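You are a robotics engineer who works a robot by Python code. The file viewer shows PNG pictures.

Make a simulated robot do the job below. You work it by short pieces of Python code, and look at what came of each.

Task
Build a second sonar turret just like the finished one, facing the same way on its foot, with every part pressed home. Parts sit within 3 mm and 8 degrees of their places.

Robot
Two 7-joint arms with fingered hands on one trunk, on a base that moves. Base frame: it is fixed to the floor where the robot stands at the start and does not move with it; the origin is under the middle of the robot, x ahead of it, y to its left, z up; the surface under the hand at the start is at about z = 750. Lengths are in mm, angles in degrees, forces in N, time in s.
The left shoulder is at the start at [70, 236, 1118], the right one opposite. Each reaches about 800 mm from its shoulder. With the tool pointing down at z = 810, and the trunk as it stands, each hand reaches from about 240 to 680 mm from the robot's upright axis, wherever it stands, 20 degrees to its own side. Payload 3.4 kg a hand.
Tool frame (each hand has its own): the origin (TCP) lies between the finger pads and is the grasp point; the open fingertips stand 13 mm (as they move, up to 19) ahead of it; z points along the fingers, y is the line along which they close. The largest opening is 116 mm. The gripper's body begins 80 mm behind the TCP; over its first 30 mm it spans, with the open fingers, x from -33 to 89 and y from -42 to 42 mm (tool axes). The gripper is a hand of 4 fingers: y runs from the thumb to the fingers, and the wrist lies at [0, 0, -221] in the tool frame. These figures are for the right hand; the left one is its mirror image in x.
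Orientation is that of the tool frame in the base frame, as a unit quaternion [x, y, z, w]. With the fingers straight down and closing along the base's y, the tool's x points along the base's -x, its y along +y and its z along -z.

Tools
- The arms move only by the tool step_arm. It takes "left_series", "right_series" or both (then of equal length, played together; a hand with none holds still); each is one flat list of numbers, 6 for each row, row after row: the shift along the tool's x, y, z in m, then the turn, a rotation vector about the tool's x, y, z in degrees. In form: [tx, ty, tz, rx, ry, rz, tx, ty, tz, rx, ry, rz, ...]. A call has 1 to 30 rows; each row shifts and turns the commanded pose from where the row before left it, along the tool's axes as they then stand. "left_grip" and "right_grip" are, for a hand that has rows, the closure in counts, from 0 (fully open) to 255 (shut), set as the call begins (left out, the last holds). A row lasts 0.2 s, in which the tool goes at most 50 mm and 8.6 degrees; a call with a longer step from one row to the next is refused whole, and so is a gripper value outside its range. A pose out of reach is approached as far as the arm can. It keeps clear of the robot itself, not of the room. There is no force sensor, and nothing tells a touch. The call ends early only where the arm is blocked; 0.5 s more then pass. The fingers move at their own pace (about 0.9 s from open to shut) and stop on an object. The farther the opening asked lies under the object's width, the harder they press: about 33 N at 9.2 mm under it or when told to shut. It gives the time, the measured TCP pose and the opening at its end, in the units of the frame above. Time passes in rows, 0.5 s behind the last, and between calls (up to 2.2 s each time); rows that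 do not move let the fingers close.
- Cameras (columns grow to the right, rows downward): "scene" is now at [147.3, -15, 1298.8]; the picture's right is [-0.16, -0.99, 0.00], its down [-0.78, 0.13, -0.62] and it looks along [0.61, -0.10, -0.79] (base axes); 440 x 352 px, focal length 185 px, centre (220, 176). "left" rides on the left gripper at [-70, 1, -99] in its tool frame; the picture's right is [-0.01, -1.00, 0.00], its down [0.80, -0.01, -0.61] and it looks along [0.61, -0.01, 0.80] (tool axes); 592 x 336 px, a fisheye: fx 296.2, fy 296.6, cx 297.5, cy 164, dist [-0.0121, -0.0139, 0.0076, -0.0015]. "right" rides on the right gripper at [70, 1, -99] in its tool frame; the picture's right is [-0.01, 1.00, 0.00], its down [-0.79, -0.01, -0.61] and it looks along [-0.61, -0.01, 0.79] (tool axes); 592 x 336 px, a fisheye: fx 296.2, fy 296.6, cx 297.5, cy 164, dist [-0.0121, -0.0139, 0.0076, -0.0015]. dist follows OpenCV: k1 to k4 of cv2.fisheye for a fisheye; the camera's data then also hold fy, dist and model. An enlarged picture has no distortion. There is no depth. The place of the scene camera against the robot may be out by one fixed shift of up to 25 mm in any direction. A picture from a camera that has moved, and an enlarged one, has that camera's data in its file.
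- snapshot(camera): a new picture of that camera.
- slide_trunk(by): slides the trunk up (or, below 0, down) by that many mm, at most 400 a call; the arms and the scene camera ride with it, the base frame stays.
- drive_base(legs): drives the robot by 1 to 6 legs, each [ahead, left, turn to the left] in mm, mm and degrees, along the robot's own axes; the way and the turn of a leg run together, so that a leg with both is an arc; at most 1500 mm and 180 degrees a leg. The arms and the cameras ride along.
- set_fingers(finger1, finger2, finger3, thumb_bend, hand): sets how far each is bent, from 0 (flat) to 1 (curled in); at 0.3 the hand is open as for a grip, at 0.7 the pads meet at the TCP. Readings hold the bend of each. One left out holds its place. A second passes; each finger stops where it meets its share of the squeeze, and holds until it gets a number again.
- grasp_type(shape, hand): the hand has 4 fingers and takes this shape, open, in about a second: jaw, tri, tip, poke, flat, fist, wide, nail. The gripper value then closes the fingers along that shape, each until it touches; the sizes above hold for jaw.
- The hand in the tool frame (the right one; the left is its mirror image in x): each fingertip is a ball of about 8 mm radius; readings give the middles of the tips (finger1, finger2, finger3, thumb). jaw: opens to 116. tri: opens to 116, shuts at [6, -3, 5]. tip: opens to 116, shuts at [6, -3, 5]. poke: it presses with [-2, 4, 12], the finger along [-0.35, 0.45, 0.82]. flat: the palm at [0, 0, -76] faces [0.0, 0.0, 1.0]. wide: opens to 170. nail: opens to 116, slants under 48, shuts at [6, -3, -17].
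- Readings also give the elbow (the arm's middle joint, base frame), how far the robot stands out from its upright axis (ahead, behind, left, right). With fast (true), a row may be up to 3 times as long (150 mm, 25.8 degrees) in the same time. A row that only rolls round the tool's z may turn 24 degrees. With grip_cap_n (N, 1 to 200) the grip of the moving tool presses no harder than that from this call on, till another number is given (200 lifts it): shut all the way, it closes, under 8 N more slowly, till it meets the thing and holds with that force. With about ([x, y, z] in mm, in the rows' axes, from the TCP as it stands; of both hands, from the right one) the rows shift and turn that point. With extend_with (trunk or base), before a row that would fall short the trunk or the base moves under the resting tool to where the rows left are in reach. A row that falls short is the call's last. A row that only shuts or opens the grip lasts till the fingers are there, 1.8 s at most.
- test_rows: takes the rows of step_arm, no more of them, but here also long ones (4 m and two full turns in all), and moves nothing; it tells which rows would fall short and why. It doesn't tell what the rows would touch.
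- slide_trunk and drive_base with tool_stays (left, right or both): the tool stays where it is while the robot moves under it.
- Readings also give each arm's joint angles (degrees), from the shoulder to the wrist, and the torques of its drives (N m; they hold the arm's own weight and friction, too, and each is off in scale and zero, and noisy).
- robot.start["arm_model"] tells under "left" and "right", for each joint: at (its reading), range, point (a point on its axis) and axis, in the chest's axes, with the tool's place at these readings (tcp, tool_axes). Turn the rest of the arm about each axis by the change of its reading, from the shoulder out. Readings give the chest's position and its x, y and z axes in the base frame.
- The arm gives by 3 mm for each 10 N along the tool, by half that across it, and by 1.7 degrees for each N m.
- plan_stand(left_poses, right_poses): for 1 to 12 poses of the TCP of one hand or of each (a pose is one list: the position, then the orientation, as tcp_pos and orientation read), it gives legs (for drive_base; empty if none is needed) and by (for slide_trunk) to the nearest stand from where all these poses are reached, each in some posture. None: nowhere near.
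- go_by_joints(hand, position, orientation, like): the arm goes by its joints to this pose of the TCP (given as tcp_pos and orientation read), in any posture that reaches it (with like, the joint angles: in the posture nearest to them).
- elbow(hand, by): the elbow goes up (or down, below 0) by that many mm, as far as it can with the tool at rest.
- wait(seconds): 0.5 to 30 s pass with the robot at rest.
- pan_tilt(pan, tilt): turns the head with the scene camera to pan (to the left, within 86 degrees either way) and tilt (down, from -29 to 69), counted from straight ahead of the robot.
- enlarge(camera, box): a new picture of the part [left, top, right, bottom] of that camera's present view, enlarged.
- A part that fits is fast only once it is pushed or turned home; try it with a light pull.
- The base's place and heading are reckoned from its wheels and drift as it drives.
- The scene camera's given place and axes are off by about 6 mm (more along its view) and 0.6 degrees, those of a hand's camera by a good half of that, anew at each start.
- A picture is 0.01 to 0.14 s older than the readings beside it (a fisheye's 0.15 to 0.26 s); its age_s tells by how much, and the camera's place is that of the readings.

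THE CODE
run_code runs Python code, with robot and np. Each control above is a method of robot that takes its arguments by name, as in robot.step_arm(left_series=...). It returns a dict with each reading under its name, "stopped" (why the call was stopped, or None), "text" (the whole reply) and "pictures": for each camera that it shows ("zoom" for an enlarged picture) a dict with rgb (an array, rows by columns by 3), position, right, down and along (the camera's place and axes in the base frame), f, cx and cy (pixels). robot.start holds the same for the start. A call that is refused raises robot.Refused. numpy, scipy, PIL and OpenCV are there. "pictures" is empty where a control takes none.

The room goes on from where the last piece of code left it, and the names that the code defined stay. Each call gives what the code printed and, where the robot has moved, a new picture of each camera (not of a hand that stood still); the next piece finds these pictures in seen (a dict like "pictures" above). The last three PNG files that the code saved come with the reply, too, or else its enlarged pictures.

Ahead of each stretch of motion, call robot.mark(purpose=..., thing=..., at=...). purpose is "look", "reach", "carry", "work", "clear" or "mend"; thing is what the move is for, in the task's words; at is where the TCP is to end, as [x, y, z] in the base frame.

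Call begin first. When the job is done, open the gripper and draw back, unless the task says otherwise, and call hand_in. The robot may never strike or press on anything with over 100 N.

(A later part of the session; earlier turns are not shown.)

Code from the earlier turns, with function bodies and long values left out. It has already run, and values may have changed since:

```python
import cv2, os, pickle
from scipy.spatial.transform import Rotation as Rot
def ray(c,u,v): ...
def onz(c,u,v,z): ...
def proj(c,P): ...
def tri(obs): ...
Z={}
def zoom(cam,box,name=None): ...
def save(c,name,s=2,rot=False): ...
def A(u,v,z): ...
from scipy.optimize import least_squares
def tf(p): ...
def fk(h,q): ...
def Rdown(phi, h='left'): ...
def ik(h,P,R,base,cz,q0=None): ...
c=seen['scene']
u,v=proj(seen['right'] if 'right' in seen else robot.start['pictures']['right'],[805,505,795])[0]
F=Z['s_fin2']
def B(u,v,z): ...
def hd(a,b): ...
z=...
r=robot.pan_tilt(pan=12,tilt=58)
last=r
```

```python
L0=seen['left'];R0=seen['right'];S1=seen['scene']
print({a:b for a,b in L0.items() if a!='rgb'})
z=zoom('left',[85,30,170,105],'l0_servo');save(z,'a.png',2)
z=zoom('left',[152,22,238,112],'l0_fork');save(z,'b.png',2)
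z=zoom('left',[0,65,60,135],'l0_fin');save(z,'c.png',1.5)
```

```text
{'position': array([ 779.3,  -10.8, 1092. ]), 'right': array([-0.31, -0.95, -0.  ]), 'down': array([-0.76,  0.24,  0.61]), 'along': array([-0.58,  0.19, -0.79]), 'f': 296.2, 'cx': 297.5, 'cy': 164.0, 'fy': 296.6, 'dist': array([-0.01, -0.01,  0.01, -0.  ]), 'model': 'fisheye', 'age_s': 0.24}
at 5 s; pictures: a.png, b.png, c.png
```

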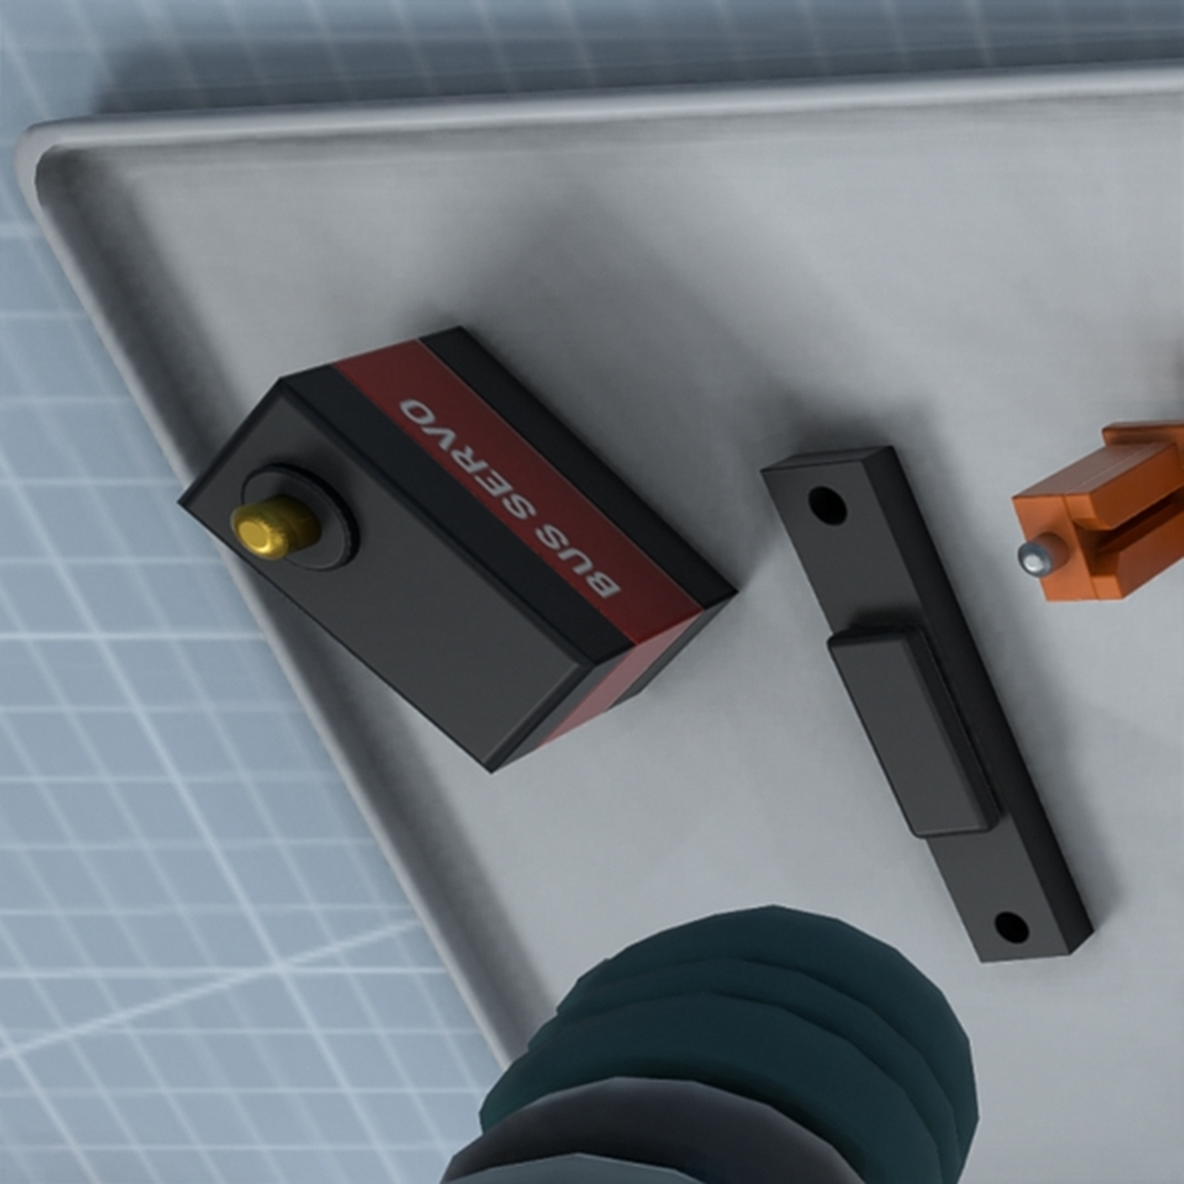

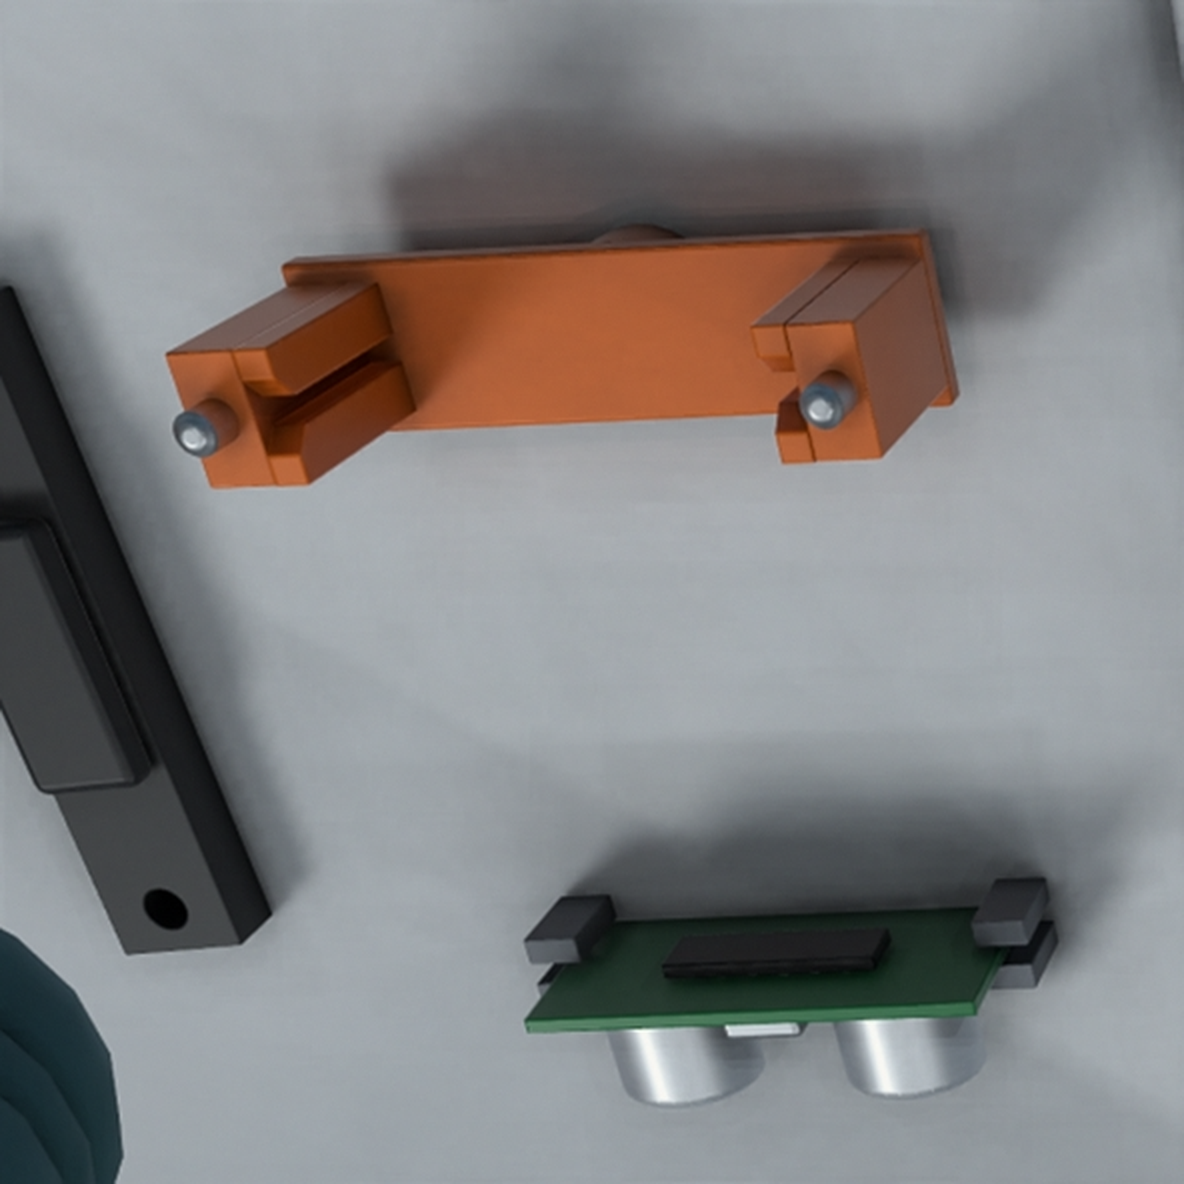

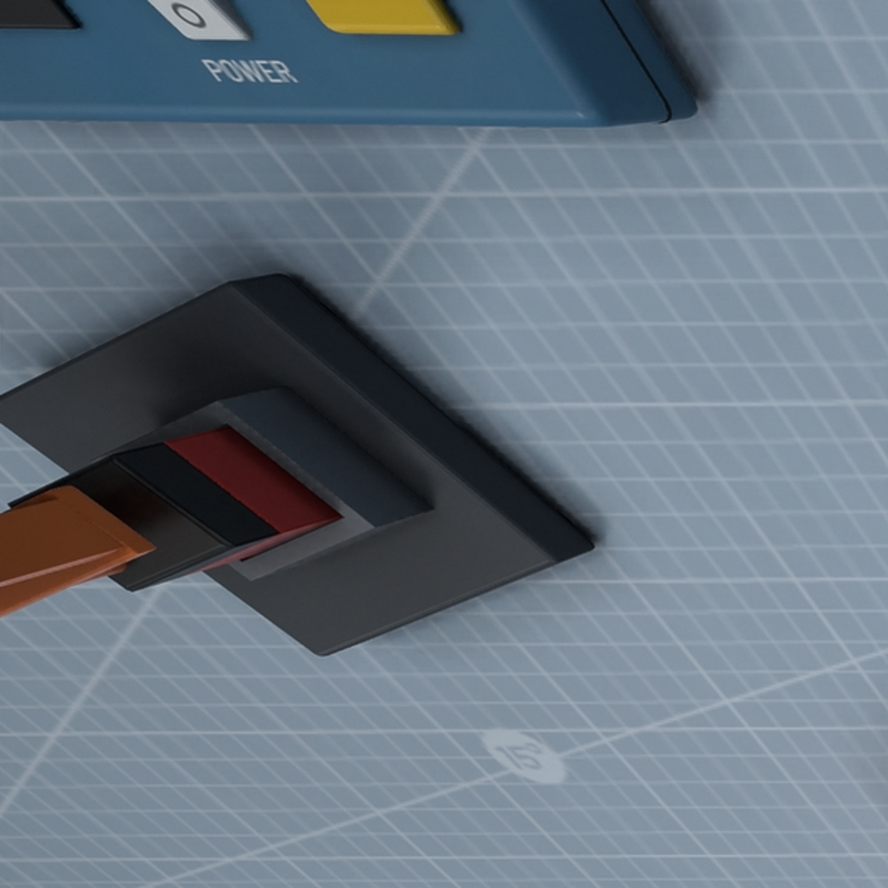

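```python
import time
from scipy import ndimage as ndi
def ridges(c,sig=1.6,thr=0.35):
    im=c['rgb'].astype(np.float32);g=im.mean(2)
    gx=ndi.gaussian_filter(g,sig,order=(0,1));gy=ndi.gaussian_filter(g,sig,order=(1,0))
    xx=ndi.gaussian_filter(g,sig,order=(0,2));yy=ndi.gaussian_filter(g,sig,order=(2,0));xy=ndi.gaussian_filter(g,sig,order=(1,1))
    t=np.sqrt((xx-yy)**2+4*xy**2);l1=(xx+yy-t)/2;l2=(xx+yy+t)/2
    a=0.5*np.arctan2(2*xy,xx-yy)+np.pi/2;nx,ny=np.cos(a),np.sin(a)
    s=-(gx*nx+gy*ny)/np.minimum(l1,-1e-6)
    sm=cv2.GaussianBlur(im,(0,0),2)
    mat=(sm[...,2]>sm[...,0]*1.09)&(sm[...,2]<sm[...,0]*1.6)&(sm.mean(2)>80)&(sm[...,2]>sm[...,1])
    mat=ndi.binary_erosion(mat,iterations=5)
    m=(np.abs(s*nx)<=.5)&(np.abs(s*ny)<=.5)&(-l1>thr)&(np.abs(l2)<0.4*-l1)&mat
    v,u=np.nonzero(m)
    x=(u+.5+(s*nx)[m]-c['cx'])/c['f'];y=(v+.5+(s*ny)[m]-c['cy'])/c['f']
    return np.stack([x,y,-ny[m],nx[m],-l1[m]],1)
def camR(c):
    M=np.stack([c['right'],c['down'],c['along']],1);u,_,v=np.linalg.svd(M);return u@v
def tiles(cam,boxes=None):
    if boxes is None:
        boxes=[[x,y,x+146,y+146] for x in (70,223,376) for y in (10,175)] if cam!='scene' else [[x,y,x+100,y+80] for x in (90,190,290) for y in (100,180)]
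    pts=[]
    for b in boxes:
        c=zoom(cam,b);p=ridges(c);pts.append(p)
    p=np.concatenate(pts)
    return dict(pts=p,R=camR(c),o=np.array(c['position'],float),cam=cam)
def back(p,R,o,z=750):
    d=np.c_[p[:,:2],np.ones(len(p))]@R.T;P=o+d*((z-o[2])/d[:,2])[:,None]
    d2=np.c_[p[:,:2]+1e-4*p[:,2:4],np.ones(len(p))]@R.T;P2=o+d2*((z-o[2])/d2[:,2])[:,None]
    t=(P2-P)[:,:2];return P[:,:2],np.degrees(np.arctan2(t[:,1],t[:,0])),np.linalg.norm(P-o,axis=1),d[:,2]<-0.1
t0=time.time()
TL0=tiles('left');TR0=tiles('right');TS0=tiles('scene');print(time.time()-t0,len(TL0['pts']),len(TR0['pts']),len(TS0['pts']))
for T in (TL0,TR0,TS0):
    P,a,dist,ok=back(T['pts'],T['R'],T['o'])
    a0=np.degrees(np.angle(np.exp(4j*np.radians(a[ok])).sum()))/4
    out=[]
    for k in (0,90):
        m=ok&(np.abs((a-a0-k+90)%180-90)<6)
        best=(0,)
        for da in np.arange(-1,1.01,.1):
            n=np.array([-np.sin(np.radians(a0+k+da)),np.cos(np.radians(a0+k+da))]);w=P[m]@n
            for per in np.arange(9,13.5,.05):
                s=np.exp(2j*np.pi*w[::7]/per).mean()
                if abs(s)>best[0]: best=(abs(s),a0+da,per)
        out.append((m.sum(),np.round(best,2)))
    print(T['cam'],a0,out)
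img=np.zeros((1100,1400,3),np.uint8)
for T,ch in ((TL0,0),(TR0,1),(TS0,2)):
    P,a,dist,ok=back(T['pts'],T['R'],T['o']);x=(700-P[ok,1]*1.2).astype(int);y=(1300-P[ok,0]*1.2).astype(int);m=(x>=0)&(x<1400)&(y>=0)&(y<1100);img[y[m],x[m],ch]=255
save(img,'a.png',1)
```

```text
29.710367679595947 53699 68595 51824
left -17.050511516390724 [(np.int64(18674), array([  0.82, -17.15,  10.2 ])), (np.int64(18006), array([  0.91, -17.25,  10.2 ]))]
right -17.198383939010107 [(np.int64(27322), array([  0.88, -17.1 ,  10.1 ])), (np.int64(27194), array([  0.95, -17.1 ,  10.1 ]))]
scene -16.640350324351235 [(np.int64(21102), array([  0.78, -16.94,  10.  ])), (np.int64(18219), array([  0.91, -16.64,  10.  ]))]
at 5 s; pictures: a.png
```

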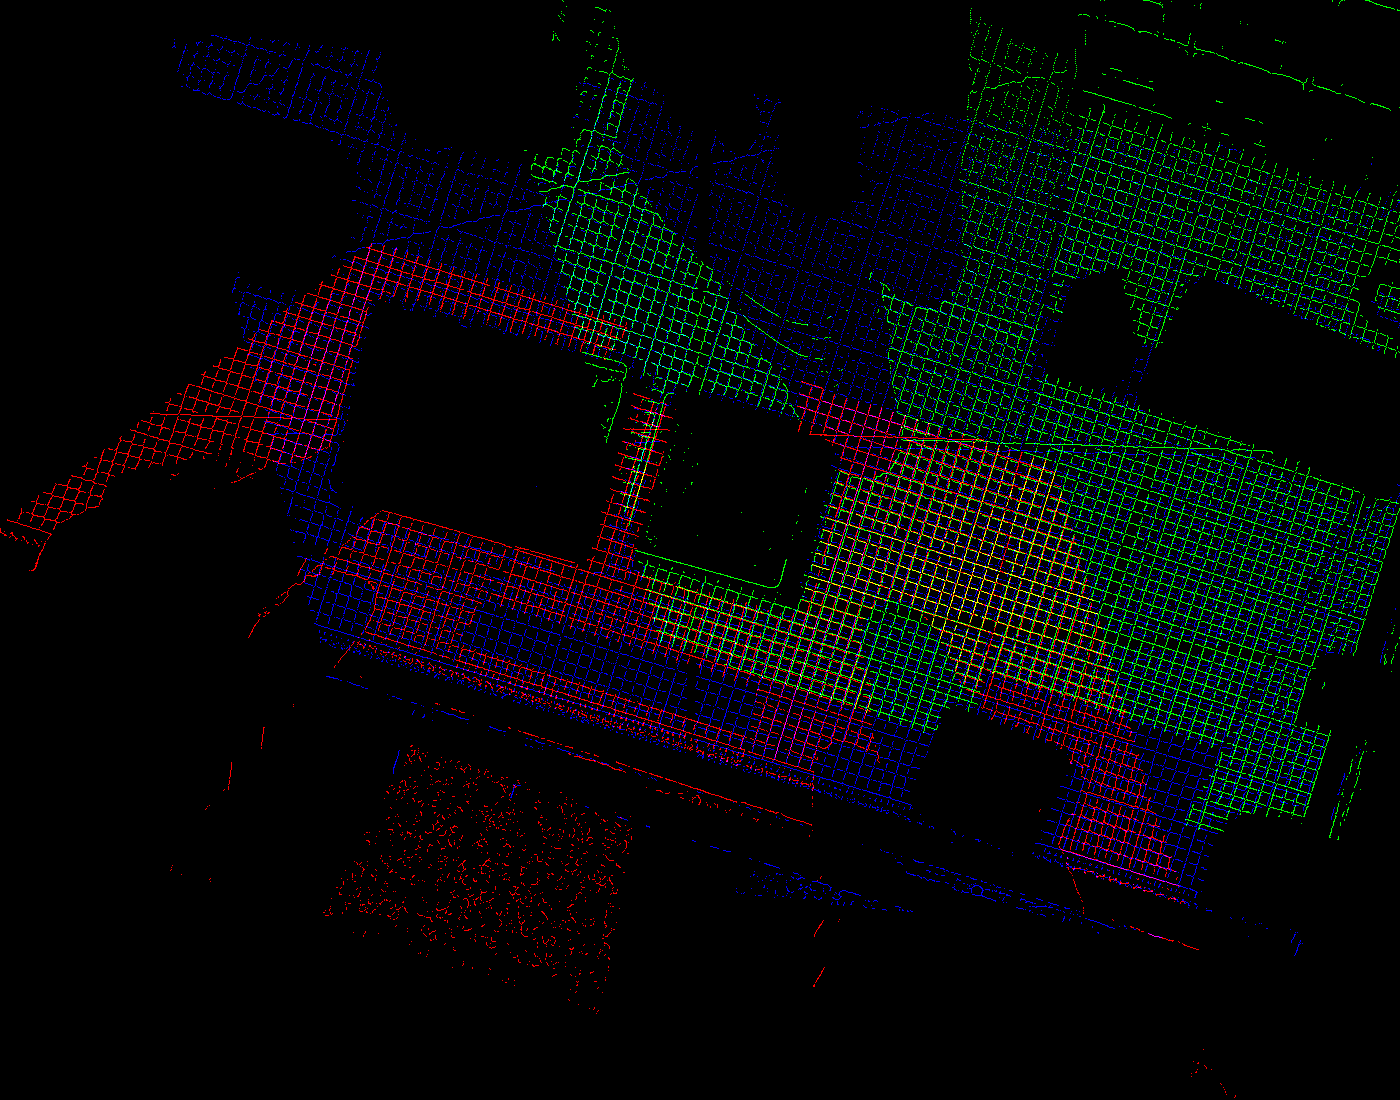

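```python
GA=-17.15
GU=np.array([np.cos(np.radians(GA)),np.sin(np.radians(GA))]);GV=np.array([-GU[1],GU[0]])
G0=np.zeros(2)
def gridfit(T,R=None,o=None,g0=None,search=True,verbose=True,maxd=900):
    R=T['R'] if R is None else R;o=T['o'].copy() if o is None else np.array(o,float);g0=G0 if g0 is None else g0
    p=T['pts'];P,a,dist,ok=back(p,R,o)
    k=np.where(np.abs((a-GA+90)%180-90)<7,1,np.where(np.abs((a-GA)%180-90)<7,0,-1))
    m=ok&(k>=0)&(dist<maxd)&(P@GU>395)
    p=p[m];k=k[m];dist=dist[m]
    if len(p)>12000:
        i=np.random.RandomState(0).choice(len(p),12000,replace=False);p=p[i];k=k[i];dist=dist[i]
    N=np.where(k[:,None]==0,GU,GV);off=g0[k];h=np.c_[p[:,:2],np.ones(len(p))]
    def w(x):
        Rr=Rot.from_rotvec(x[3:]/300).as_matrix()@R;oo=o+x[:3];d=h@Rr.T
        return ((oo+d*((750-oo[2])/d[:,2])[:,None])[:,:2]*N).sum(1)-off
    x=np.zeros(6)
    if search:
        best=(-1,)
        for dz in np.arange(-12,12.1,1.5):
          for rz in np.radians(np.arange(-.6,.61,.3)):
            xx=np.array([0,0,dz,0,0,rz*300]);ww=w(xx);s=[np.exp(2j*np.pi*ww[k==j]/10).mean() for j in (0,1)]
            if abs(s[0])+abs(s[1])>best[0]: best=(abs(s[0])+abs(s[1]),xx,s)
        x=best[1].copy();x[:2]=-np.angle(best[2][0])/2/np.pi*10*GU-np.angle(best[2][1])/2/np.pi*10*GV
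    for fs in (1.5,.5,.15):
        x=least_squares(lambda x:((w(x)+5)%10-5)*300/np.maximum(dist,200),x,loss='cauchy',f_scale=fs).x
    ww=w(x);res=(ww+5)%10-5
    maj=[]
    for j in (0,1):
        mm=(k==j)&(np.abs(res)<.7);idx=np.round(ww[mm]/10).astype(int)%5
        st=np.array([np.median(p[mm,4][idx==i]) if (idx==i).any() else 0 for i in range(5)]);maj.append((int(st.argmax()),round(float(st.max()/np.median(st)),2)))
    Rr=Rot.from_rotvec(x[3:]/300).as_matrix()@R;oo=o+x[:3]
    if verbose: print(T['cam'],'n',len(p),'shift',x[:3],'rot',np.degrees(x[3:]/300),'mad %.3f'%np.median(np.abs(res)),'inl %.2f'%(np.abs(res)<.5).mean(),'major',maj)
    return Rr,oo,maj
for T in (TL0,TR0,TS0): gridfit(T)
```

```text
left n 12000 shift [ 2.63  0.86 -5.73] rot [ 0.15 -0.37 -0.02] mad 0.160 inl 0.92 major [(1, 1.79), (3, 1.59)]
right n 12000 shift [-3.44 -0.45 -4.78] rot [ 0.16 -0.15 -0.  ] mad 0.157 inl 0.92 major [(0, 1.8), (2, 1.58)]
scene n 12000 shift [-0.29 -7.2  -3.33] rot [ 0.36 -0.39 -0.16] mad 0.165 inl 0.92 major [(0, 1.83), (2, 1.65)]
at 5 s; pictures: none, as the robot has not moved
```

```python
G0=np.array([5.5,25.])
def locate(T,R=None,o=None,search=True,verbose=True):
    R1,o1,maj=gridfit(T,R,o,search=search,verbose=False)
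    sh=[(m[0]+2)%5-2 for m in maj]
    o1=o1-np.r_[10*(sh[0]*GU+sh[1]*GV),0]
    R1,o1,maj=gridfit(T,R1,o1,search=False,verbose=verbose)
    T['Rw'],T['ow']=R1,o1
    if verbose: print('   world-given',o1-T['o'],np.degrees(Rot.from_matrix(R1@T['R'].T).as_rotvec()))
    return T
def fix(c,T):
    c=dict(c);c['position']=T['ow'];c['right'],c['down'],c['along']=T['Rw'].T;return c
for T in (TL0,TR0,TS0): locate(T)
def zoomat(cam,P,half,T=None,name=None):
    c0=robot.snapshot(camera=cam)['pictures'][cam] if T is None else fix(BASECAM[cam],T)
    u,v=proj(c0,P)[0];hx=half;hy=half*(.8 if cam=='scene' else 1)
    W,H=(440,352) if cam=='scene' else (592,336)
    u=np.clip(u,hx,W-hx);v=np.clip(v,hy,H-hy)
    c=zoom(cam,np.round([u-hx,v-hy,u+hx,v+hy]))
    if T is not None: c=fix(c,T)
    if name: Z[name]=c
    return c
BASECAM={'left':L0,'right':R0,'scene':S1}
for n in ('l0_servo','l0_fork','l0_fin'): Z[n]=fix(Z[n],TL0)
save(zoomat('scene',[728,170,770],30,TS0,'s1_tray'),'a.png',3)
save(zoomat('scene',[435,-238,770],25,TS0,'s1_foot'),'b.png',3)
save(zoomat('right',[728,170,770],42,TR0,'r0_tray'),'c.png',2)
```

```text
left n 12000 shift [ 0.02  0.   -0.01] rot [-0.  0. -0.] mad 0.164 inl 0.92 major [(0, 1.77), (0, 1.56)]
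   world-given [-3.13 -2.59 -5.74] [ 0.15 -0.36 -0.02]
right n 12000 shift [-0.01 -0.    0.  ] rot [-0. -0. -0.] mad 0.155 inl 0.92 major [(0, 1.79), (0, 1.57)]
   world-given [ 3.28  2.71 -4.78] [ 0.16 -0.15 -0.  ]
scene n 12000 shift [-0.01  0.01 -0.01] rot [-0. -0.  0.] mad 0.166 inl 0.91 major [(0, 1.84), (0, 1.62)]
   world-given [ 6.43 -4.03 -3.34] [ 0.36 -0.39 -0.16]
at 5 s; pictures: a.png, b.png, c.png
```

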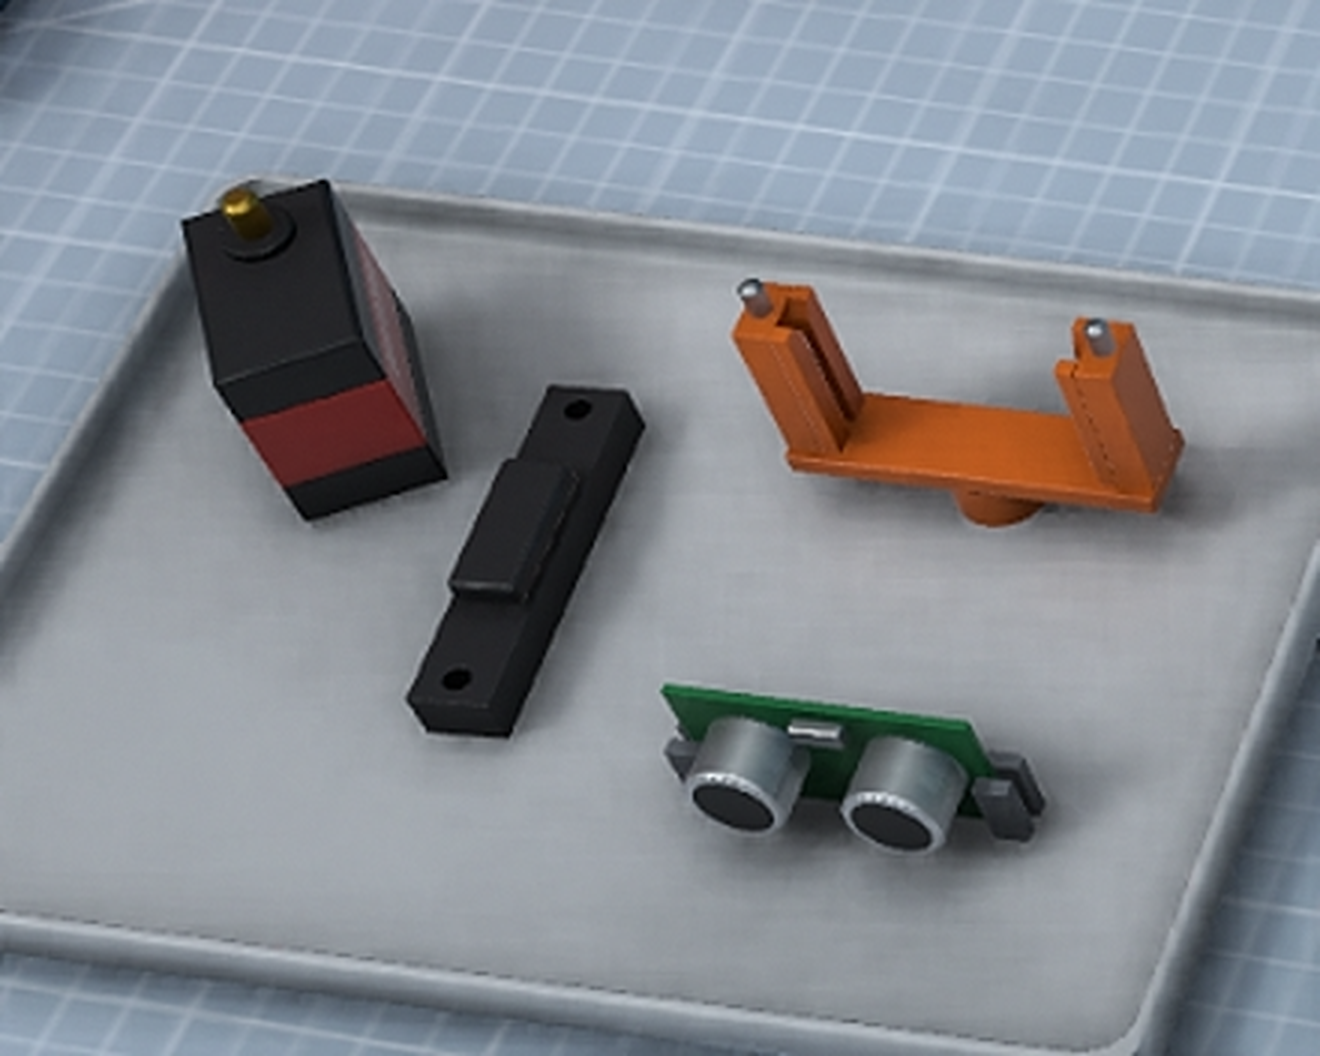

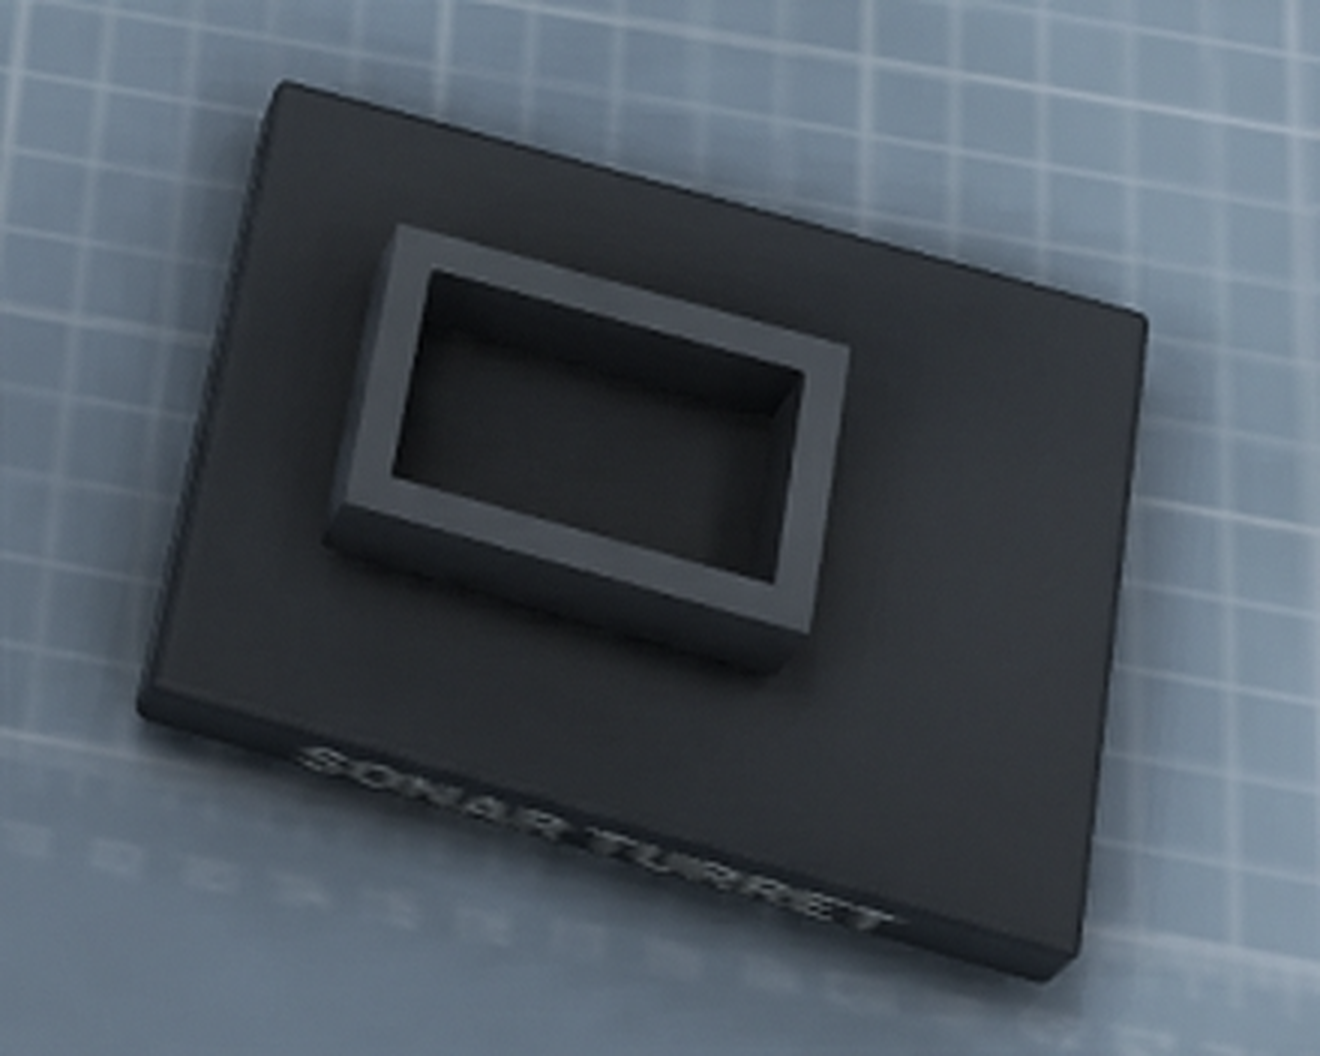

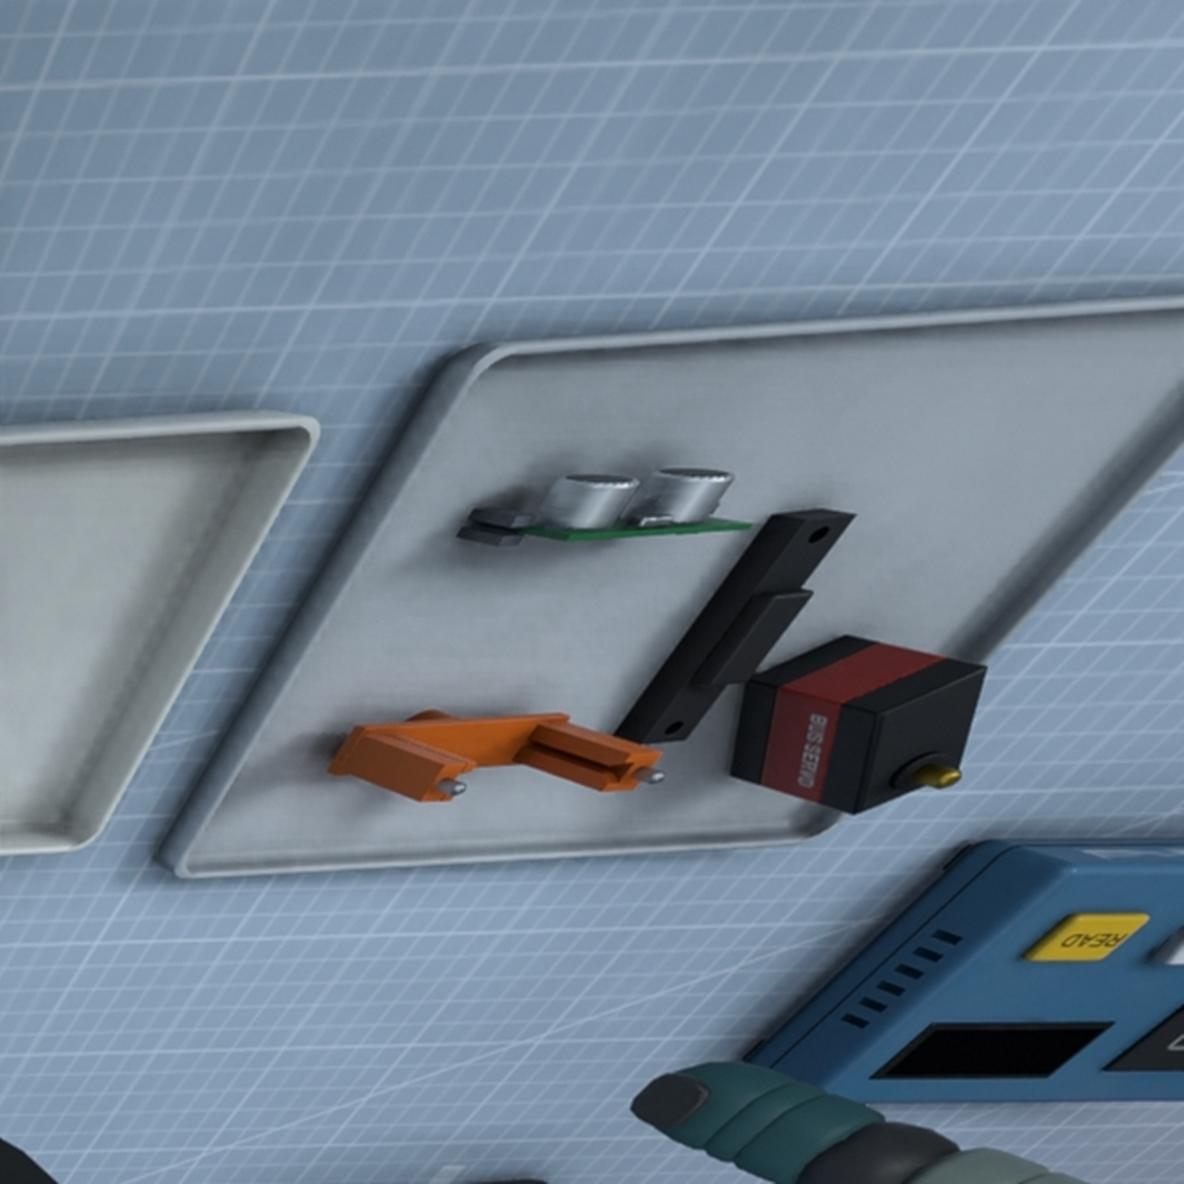

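```python
def T3(name,*obs):
    P,e=tri([(Z[n],u/s,v/s) for n,s,u,v in obs]);print(name,P,np.round(e,2));return P
ls=lambda u,v:('l0_servo',2,u,v);lf=lambda u,v:('l0_fork',2,u,v);st=lambda u,v:('s1_tray',3,u,v);rt=lambda u,v:('r0_tray',2,u,v)
a1=T3('servo top far-left',ls(177,502),st(181,219))
a2=T3('servo top far-right',ls(281,378),st(328,180),rt(856,814))
a3=T3('servo top near-right',ls(594,666),st(364,341),rt(877,711))
a4=T3('servo top near-left',ls(491,773),st(215,385),rt(987,667))
b3=T3('servo bot near-right',ls(738,592),st(448,478),rt(748,681))
b2=T3('servo bot far-right',ls(461,326),rt(730,774))
sh=T3('shaft',ls(256,535),st(234,200),rt(955,775))
print(hd(a3,a2),hd(a4,a1),hd(a3,a4),hd(a2,a1),(a1+a2+a3+a4)/4)
h1=T3('bar hole far',ls(827,506),st(577,409),rt(674,727));h2=T3('bar hole near',ls(1011,927),st(456,680),rt(818,534));print(hd(h2,h1),(h1+h2)/2)
c1=T3('bar c',ls(762,469),st(550,386));c2=T3('bar c',ls(981,962),st(407,700),rt(856,513));c3=T3('bar c',ls(1069,954),st(503,704));c4=T3('bar bot',ls(1095,930),st(511,738));print(hd(c2,c1),hd(c2,c3))
T3('handle',ls(828,642),st(505,460));T3('handle',ls(918,835),st(449,586));
p1=T3('pin L',lf(192,437),st(749,288),rt(661,776));p2=T3('pin R',lf(819,406),st(1096,328),rt(463,788));print(hd(p2,p1),(p1+p2)/2)
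T3('post L outer near',lf(212,488),st(733,334));T3('post L inner near',lf(306,483),st(791,338));T3('post L inner far',lf(268,349),st(810,287))
T3('post R outer near',lf(881,459),st(1112,377));T3('post R outer far',lf(853,322),st(1132,325));T3('post R inner near',lf(782,463),st(1056,371))
T3('plate R far',lf(922,234),st(1183,431));T3('plate R near',lf(951,404),st(1156,499));T3('plate R near bot',lf(959,394),st(1155,512))
s1=T3('sonar L',lf(526,1026),st(664,688),rt(750,525));s2=T3('sonar R',lf(974,1009),st(967,724),rt(572,536));print(hd(s2,s1))
F=Z['s1_foot']
for z in (772,774,776): 
    q=[onz(F,u/3,v/3,z) for u,v in [(431,268),(805,372),(773,585),(392,475)]];print(z,np.mean(q,0),hd(q[1],q[0]),hd(q[2],q[3]),hd(q[3],q[0]),hd(q[2],q[1]))
```

```text
servo top far-left [789.76 248.04 789.54] [0.07 0.07]
servo top far-right [796.46 225.47 789.15] [0.23 0.18 0.36]
servo top near-right [758.49 214.04 788.84] [0.22 0.42 0.54]
servo top near-left [751.71 236.37 789.31] [0.04 0.03 0.06]
servo bot near-right [758.69 213.76 755.62] [0.12 0.31 0.37]
servo bot far-right [796.75 226.52 754.01] [0.1 0.1]
shaft [783.3  234.71 798.12] [0.39 0.59 0.88]
(16.7, 39.7) (17.0, 39.8) (106.9, 23.3) (106.5, 23.5) [774.1  230.98 789.21]
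bar hole far [764.42 190.15 762.7 ] [0.   0.23 0.23]
bar hole near [707.85 202.84 762.48] [0.03 0.14 0.15]
(-12.6, 58.0) [736.14 196.49 762.59]
bar c [770.78 195.53 762.42] [0.08 0.08]
bar c [704.55 210.3  762.51] [0.14 0.21 0.27]
bar c [701.9  195.34 763.47] [1.07 1.07]
bar bot [701.81 196.61 754.12] [0.03 0.03]
(-12.6, 67.9) (-100.0, 15.2)
handle [750.28 198.55 767.31] [0.08 0.08]
handle [724.29 204.36 766.77] [0.14 0.14]
pin L [752.97 148.17 799.13] [0.21 0.22 0.37]
pin R [737.73  92.12 799.14] [0.32 0.36 0.52]
(74.8, 58.1) [745.35 120.15 799.13]
post L outer near [748.32 151.89 794.03] [0.1 0.1]
post L inner near [746.04 142.6  794.48] [0.4 0.4]
post L inner far [757.17 140.06 793.89] [0.28 0.28]
post R outer near [731.48  90.43 794.2 ] [0.2 0.2]
post R outer far [742.81  87.65 793.66] [0.08 0.08]
post R inner near [733.97  99.48 794.08] [0.2 0.2]
plate R far [744.72  86.78 765.69] [0.08 0.08]
plate R near [729.8   90.81 766.32] [0.44 0.44]
plate R near bot [729.9   91.3  762.84] [0.11 0.11]
sonar L [687.88 161.52 779.56] [0.17 0.26 0.3 ]
sonar R [674.61 113.54 780.16] [0.28 0.26 0.5 ]
(74.5, 49.8)
772 [ 445.61 -232.17  772.  ] (66.1, 41.6) (66.0, 41.4) (-23.5, 25.3) (-23.9, 25.4)
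774 [ 444.92 -231.52  774.  ] (66.1, 41.4) (66.0, 41.3) (-23.5, 25.2) (-23.9, 25.3)
776 [ 444.23 -230.87  776.  ] (66.1, 41.3) (66.0, 41.1) (-23.5, 25.1) (-23.9, 25.2)
at 5 s; pictures: none, as the robot has not moved
```

```python
def pose(r,h): return np.array(r[h+'_tcp_pos'],float),Rot.from_quat(r[h+'_orientation']).as_matrix()
def rows_from(P,R,path):
    rows=[]
    for Q,S_ in path:
        rows+=list(R.T@(Q-P)/1000)+list(np.degrees(Rot.from_matrix(R.T@S_).as_rotvec()));P,R=Q,S_
    return [float(x) for x in rows]
def ease(n):
    t=np.arange(1,n+1)/n;return 0.35*t+0.65*(t*t*(3-2*t))
def line(P,R,Q,S_,n,via=None):
    rv=Rot.from_matrix(R.T@S_).as_rotvec();out=[]
    for s in ease(n):
        if via is None: X=P+(Q-P)*s
        elif len(via)==1: X=(1-s)**2*P+2*s*(1-s)*np.array(via[0])+s*s*Q
        else: X=(1-s)**3*P+3*s*(1-s)**2*np.array(via[0])+3*s*s*(1-s)*np.array(via[1])+s**3*Q
        out.append((X,R@Rot.from_rotvec(rv*s).as_matrix()))
    return out
def chk(rows):
    a=np.array(rows).reshape(-1,6);return len(a),round(np.linalg.norm(a[:,:3],axis=1).max()*1000,1),round(np.linalg.norm(a[:,3:],axis=1).max(),1)
def brief(r,h='left'):
    P,R=pose(r,h);x=R[:,0]*(-1 if h=='left' else 1)
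    print(h,'t',r['time'],'stopped',r['stopped'],'tcp',P,'phi %.2f'%np.degrees(np.arctan2(x[1],x[0])),'z',R[:,2]*100,'open',r[h+'_opening'],'\n  tips',r[h+'_fingertips'],'bend',r[h+'_bend'],'\n  q',r[h+'_joint angles'],'tq',r[h+'_joint torques'],'chest',r['chest position'])
PL,RL=pose(last,'left');PR,RR=pose(last,'right')
QL=np.array([774,231,855.]);SL=Rdown(16.8)
ph=-58;dv=np.array([np.cos(np.radians(ph)),np.sin(np.radians(ph)),0])
SR=Rot.from_rotvec(np.cross([0,0,1],dv)*np.radians(15)).as_matrix()@Rdown(ph,'right')
QR=np.array([445,-231,0])+dv*215+[0,0,860];print(QR,SR[:,2],QR+SR@[70,1,-99])
n=24
pl=line(PL,RL,QL,SL,n,via=[[770,215,960]]);pr=line(PR,RR,QR,SR,n,via=[[560,-415,1020]])
rl=rows_from(PL,RL,pl);rr=rows_from(PR,RR,pr);print(chk(rl),chk(rr))
print(robot.test_rows(left_series=rl,right_series=rr)['text'])
print(ik('right',QR,SR,[124.9,-32.7,-18.3],1118))
```

```text
[ 558.93 -413.33  860.  ] [-0.14  0.22 -0.97] [ 607.49 -492.93  937.51]
(24, np.float64(16.8), np.float64(1.9)) (24, np.float64(13.5), np.float64(7.8))
every row is in reach
left fingertips at the last pose, as now bent (base frame): [[771.0, 300.0, 849.0], [734.0, 289.0, 849.0], [773.0, 162.0, 850.0], [809.0, 173.0, 850.0]]
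right fingertips at the last pose, as now bent (base frame): [[510.0, -464.0, 851.0], [491.0, -433.0, 861.0], [603.0, -362.0, 861.0], [622.0, -394.0, 851.0]]
(array([ 90.06,  39.5 , -98.82,  69.95, -72.75,  87.28, -21.43]), np.float64(0.008649661605907135), array([ 283.47, -494.21, 1114.83]))
at 5 s; pictures: scene
```

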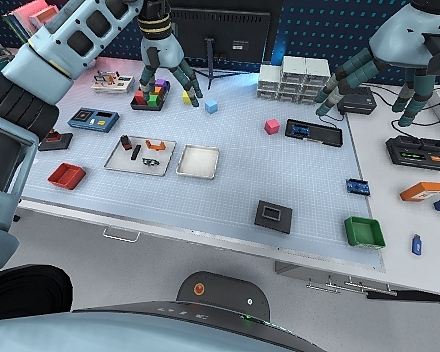

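```python
robot.mark(purpose='reach',thing='servo',at=[774,231,855])
last=r=robot.step_arm(left_series=rl,right_series=rr,left_grip=135)
brief(r);brief(r,'right');print(r['pictures'].keys())
```

```text
left t 10.9 stopped None tcp [771.3 231.6 855. ] phi 16.68 z [  -0.11   -0.62 -100.  ] open 54.4 
  tips [[-19.2, 34.5, 4.9], [19.4, 34.2, 5.0], [19.1, -34.8, 4.9], [-18.7, -34.4, 4.6]] bend [0.51, 0.51, 0.51, 0.51] 
  q [74.0, 60.9, -72.5, 68.6, -98.1, 90.1, -48.5] tq [11.6, 3.36, 5.17, 1.3, 0.04, 0.06, -0.02] chest [128.1, -33.1, 1114.1]
right t 10.9 stopped None tcp [ 557.8 -413.   860.9] phi -57.79 z [-13.93  21.95 -96.56] open 116.0 
  tips [[18.8, 66.3, 4.6], [-19.6, 66.7, 5.6], [-19.3, -65.1, 5.3], [19.1, -65.7, 5.7]] bend [0.3, 0.3, 0.3, 0.3] 
  q [83.6, 40.2, -86.7, 70.8, -80.3, 92.5, -19.8] tq [14.32, 0.55, 6.42, 1.06, 0.24, 0.03, -0.02] chest [128.1, -33.1, 1114.1]
dict_keys([])
at 11 s; pictures: scene, right, left
```

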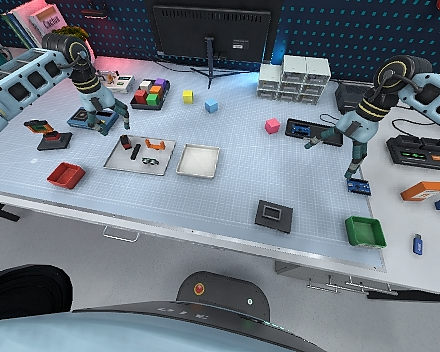

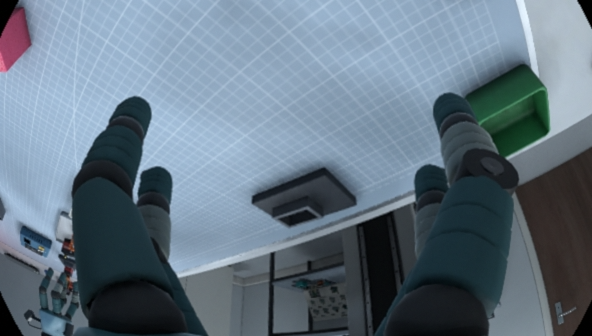

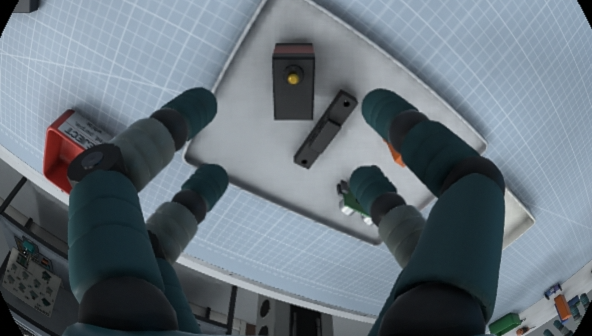

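```python
LOG=[]
def fresh(cams=('left',),boxes={}):
    out={}
    for cam in cams:
        s=robot.snapshot(camera=cam);BASECAM[cam]=s['pictures'][cam]
        T=tiles(cam,boxes.get(cam));locate(T);T['read']=last;out[cam]=T;LOG.append(T)
    return out
TL0['read']=None
LB=[[x,y,x+146,y+146] for x in (20,120,330,430) for y in (0,)]+[[220,130,366,276],[420,60,566,206]]
RB=[[x,y,x+146,y+146] for x in (60,200,340) for y in (0,)]+[[150,110,296,256],[290,100,436,246]]
C=fresh(('left','right','scene'),{'left':LB,'right':RB});TL1,TR1,TS1=C['left'],C['right'],C['scene']
z=zoom('left',[160,75,260,215]);Z['l1_fa']=z;save(z,'a.png',2)
z=zoom('left',[330,75,430,215]);Z['l1_fb']=z;save(z,'b.png',2)
Z['l1_servo']=fix(zoom('left',[250,35,370,175]),TL1);save(Z['l1_servo'],'c.png',2)
```

```text
left n 12000 shift [-0.  0. -0.] rot [ 0. -0. -0.] mad 0.162 inl 0.96 major [(0, 1.68), (0, 1.48)]
   world-given [-0.87 -5.68 -6.52] [ 0.28 -0.14 -0.19]
right n 12000 shift [ 0.04  0.05 -0.02] rot [0.   0.01 0.  ] mad 0.163 inl 0.95 major [(0, 1.66), (0, 1.48)]
   world-given [-2.26  3.91 -4.72] [0.03 0.19 0.12]
scene n 12000 shift [-0.01  0.05 -0.01] rot [-0. -0. -0.] mad 0.168 inl 0.91 major [(0, 1.85), (0, 1.61)]
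   world-given [ 6.44 -3.99 -3.31] [ 0.35 -0.39 -0.16]
at 11 s; pictures: a.png, b.png, c.png
```

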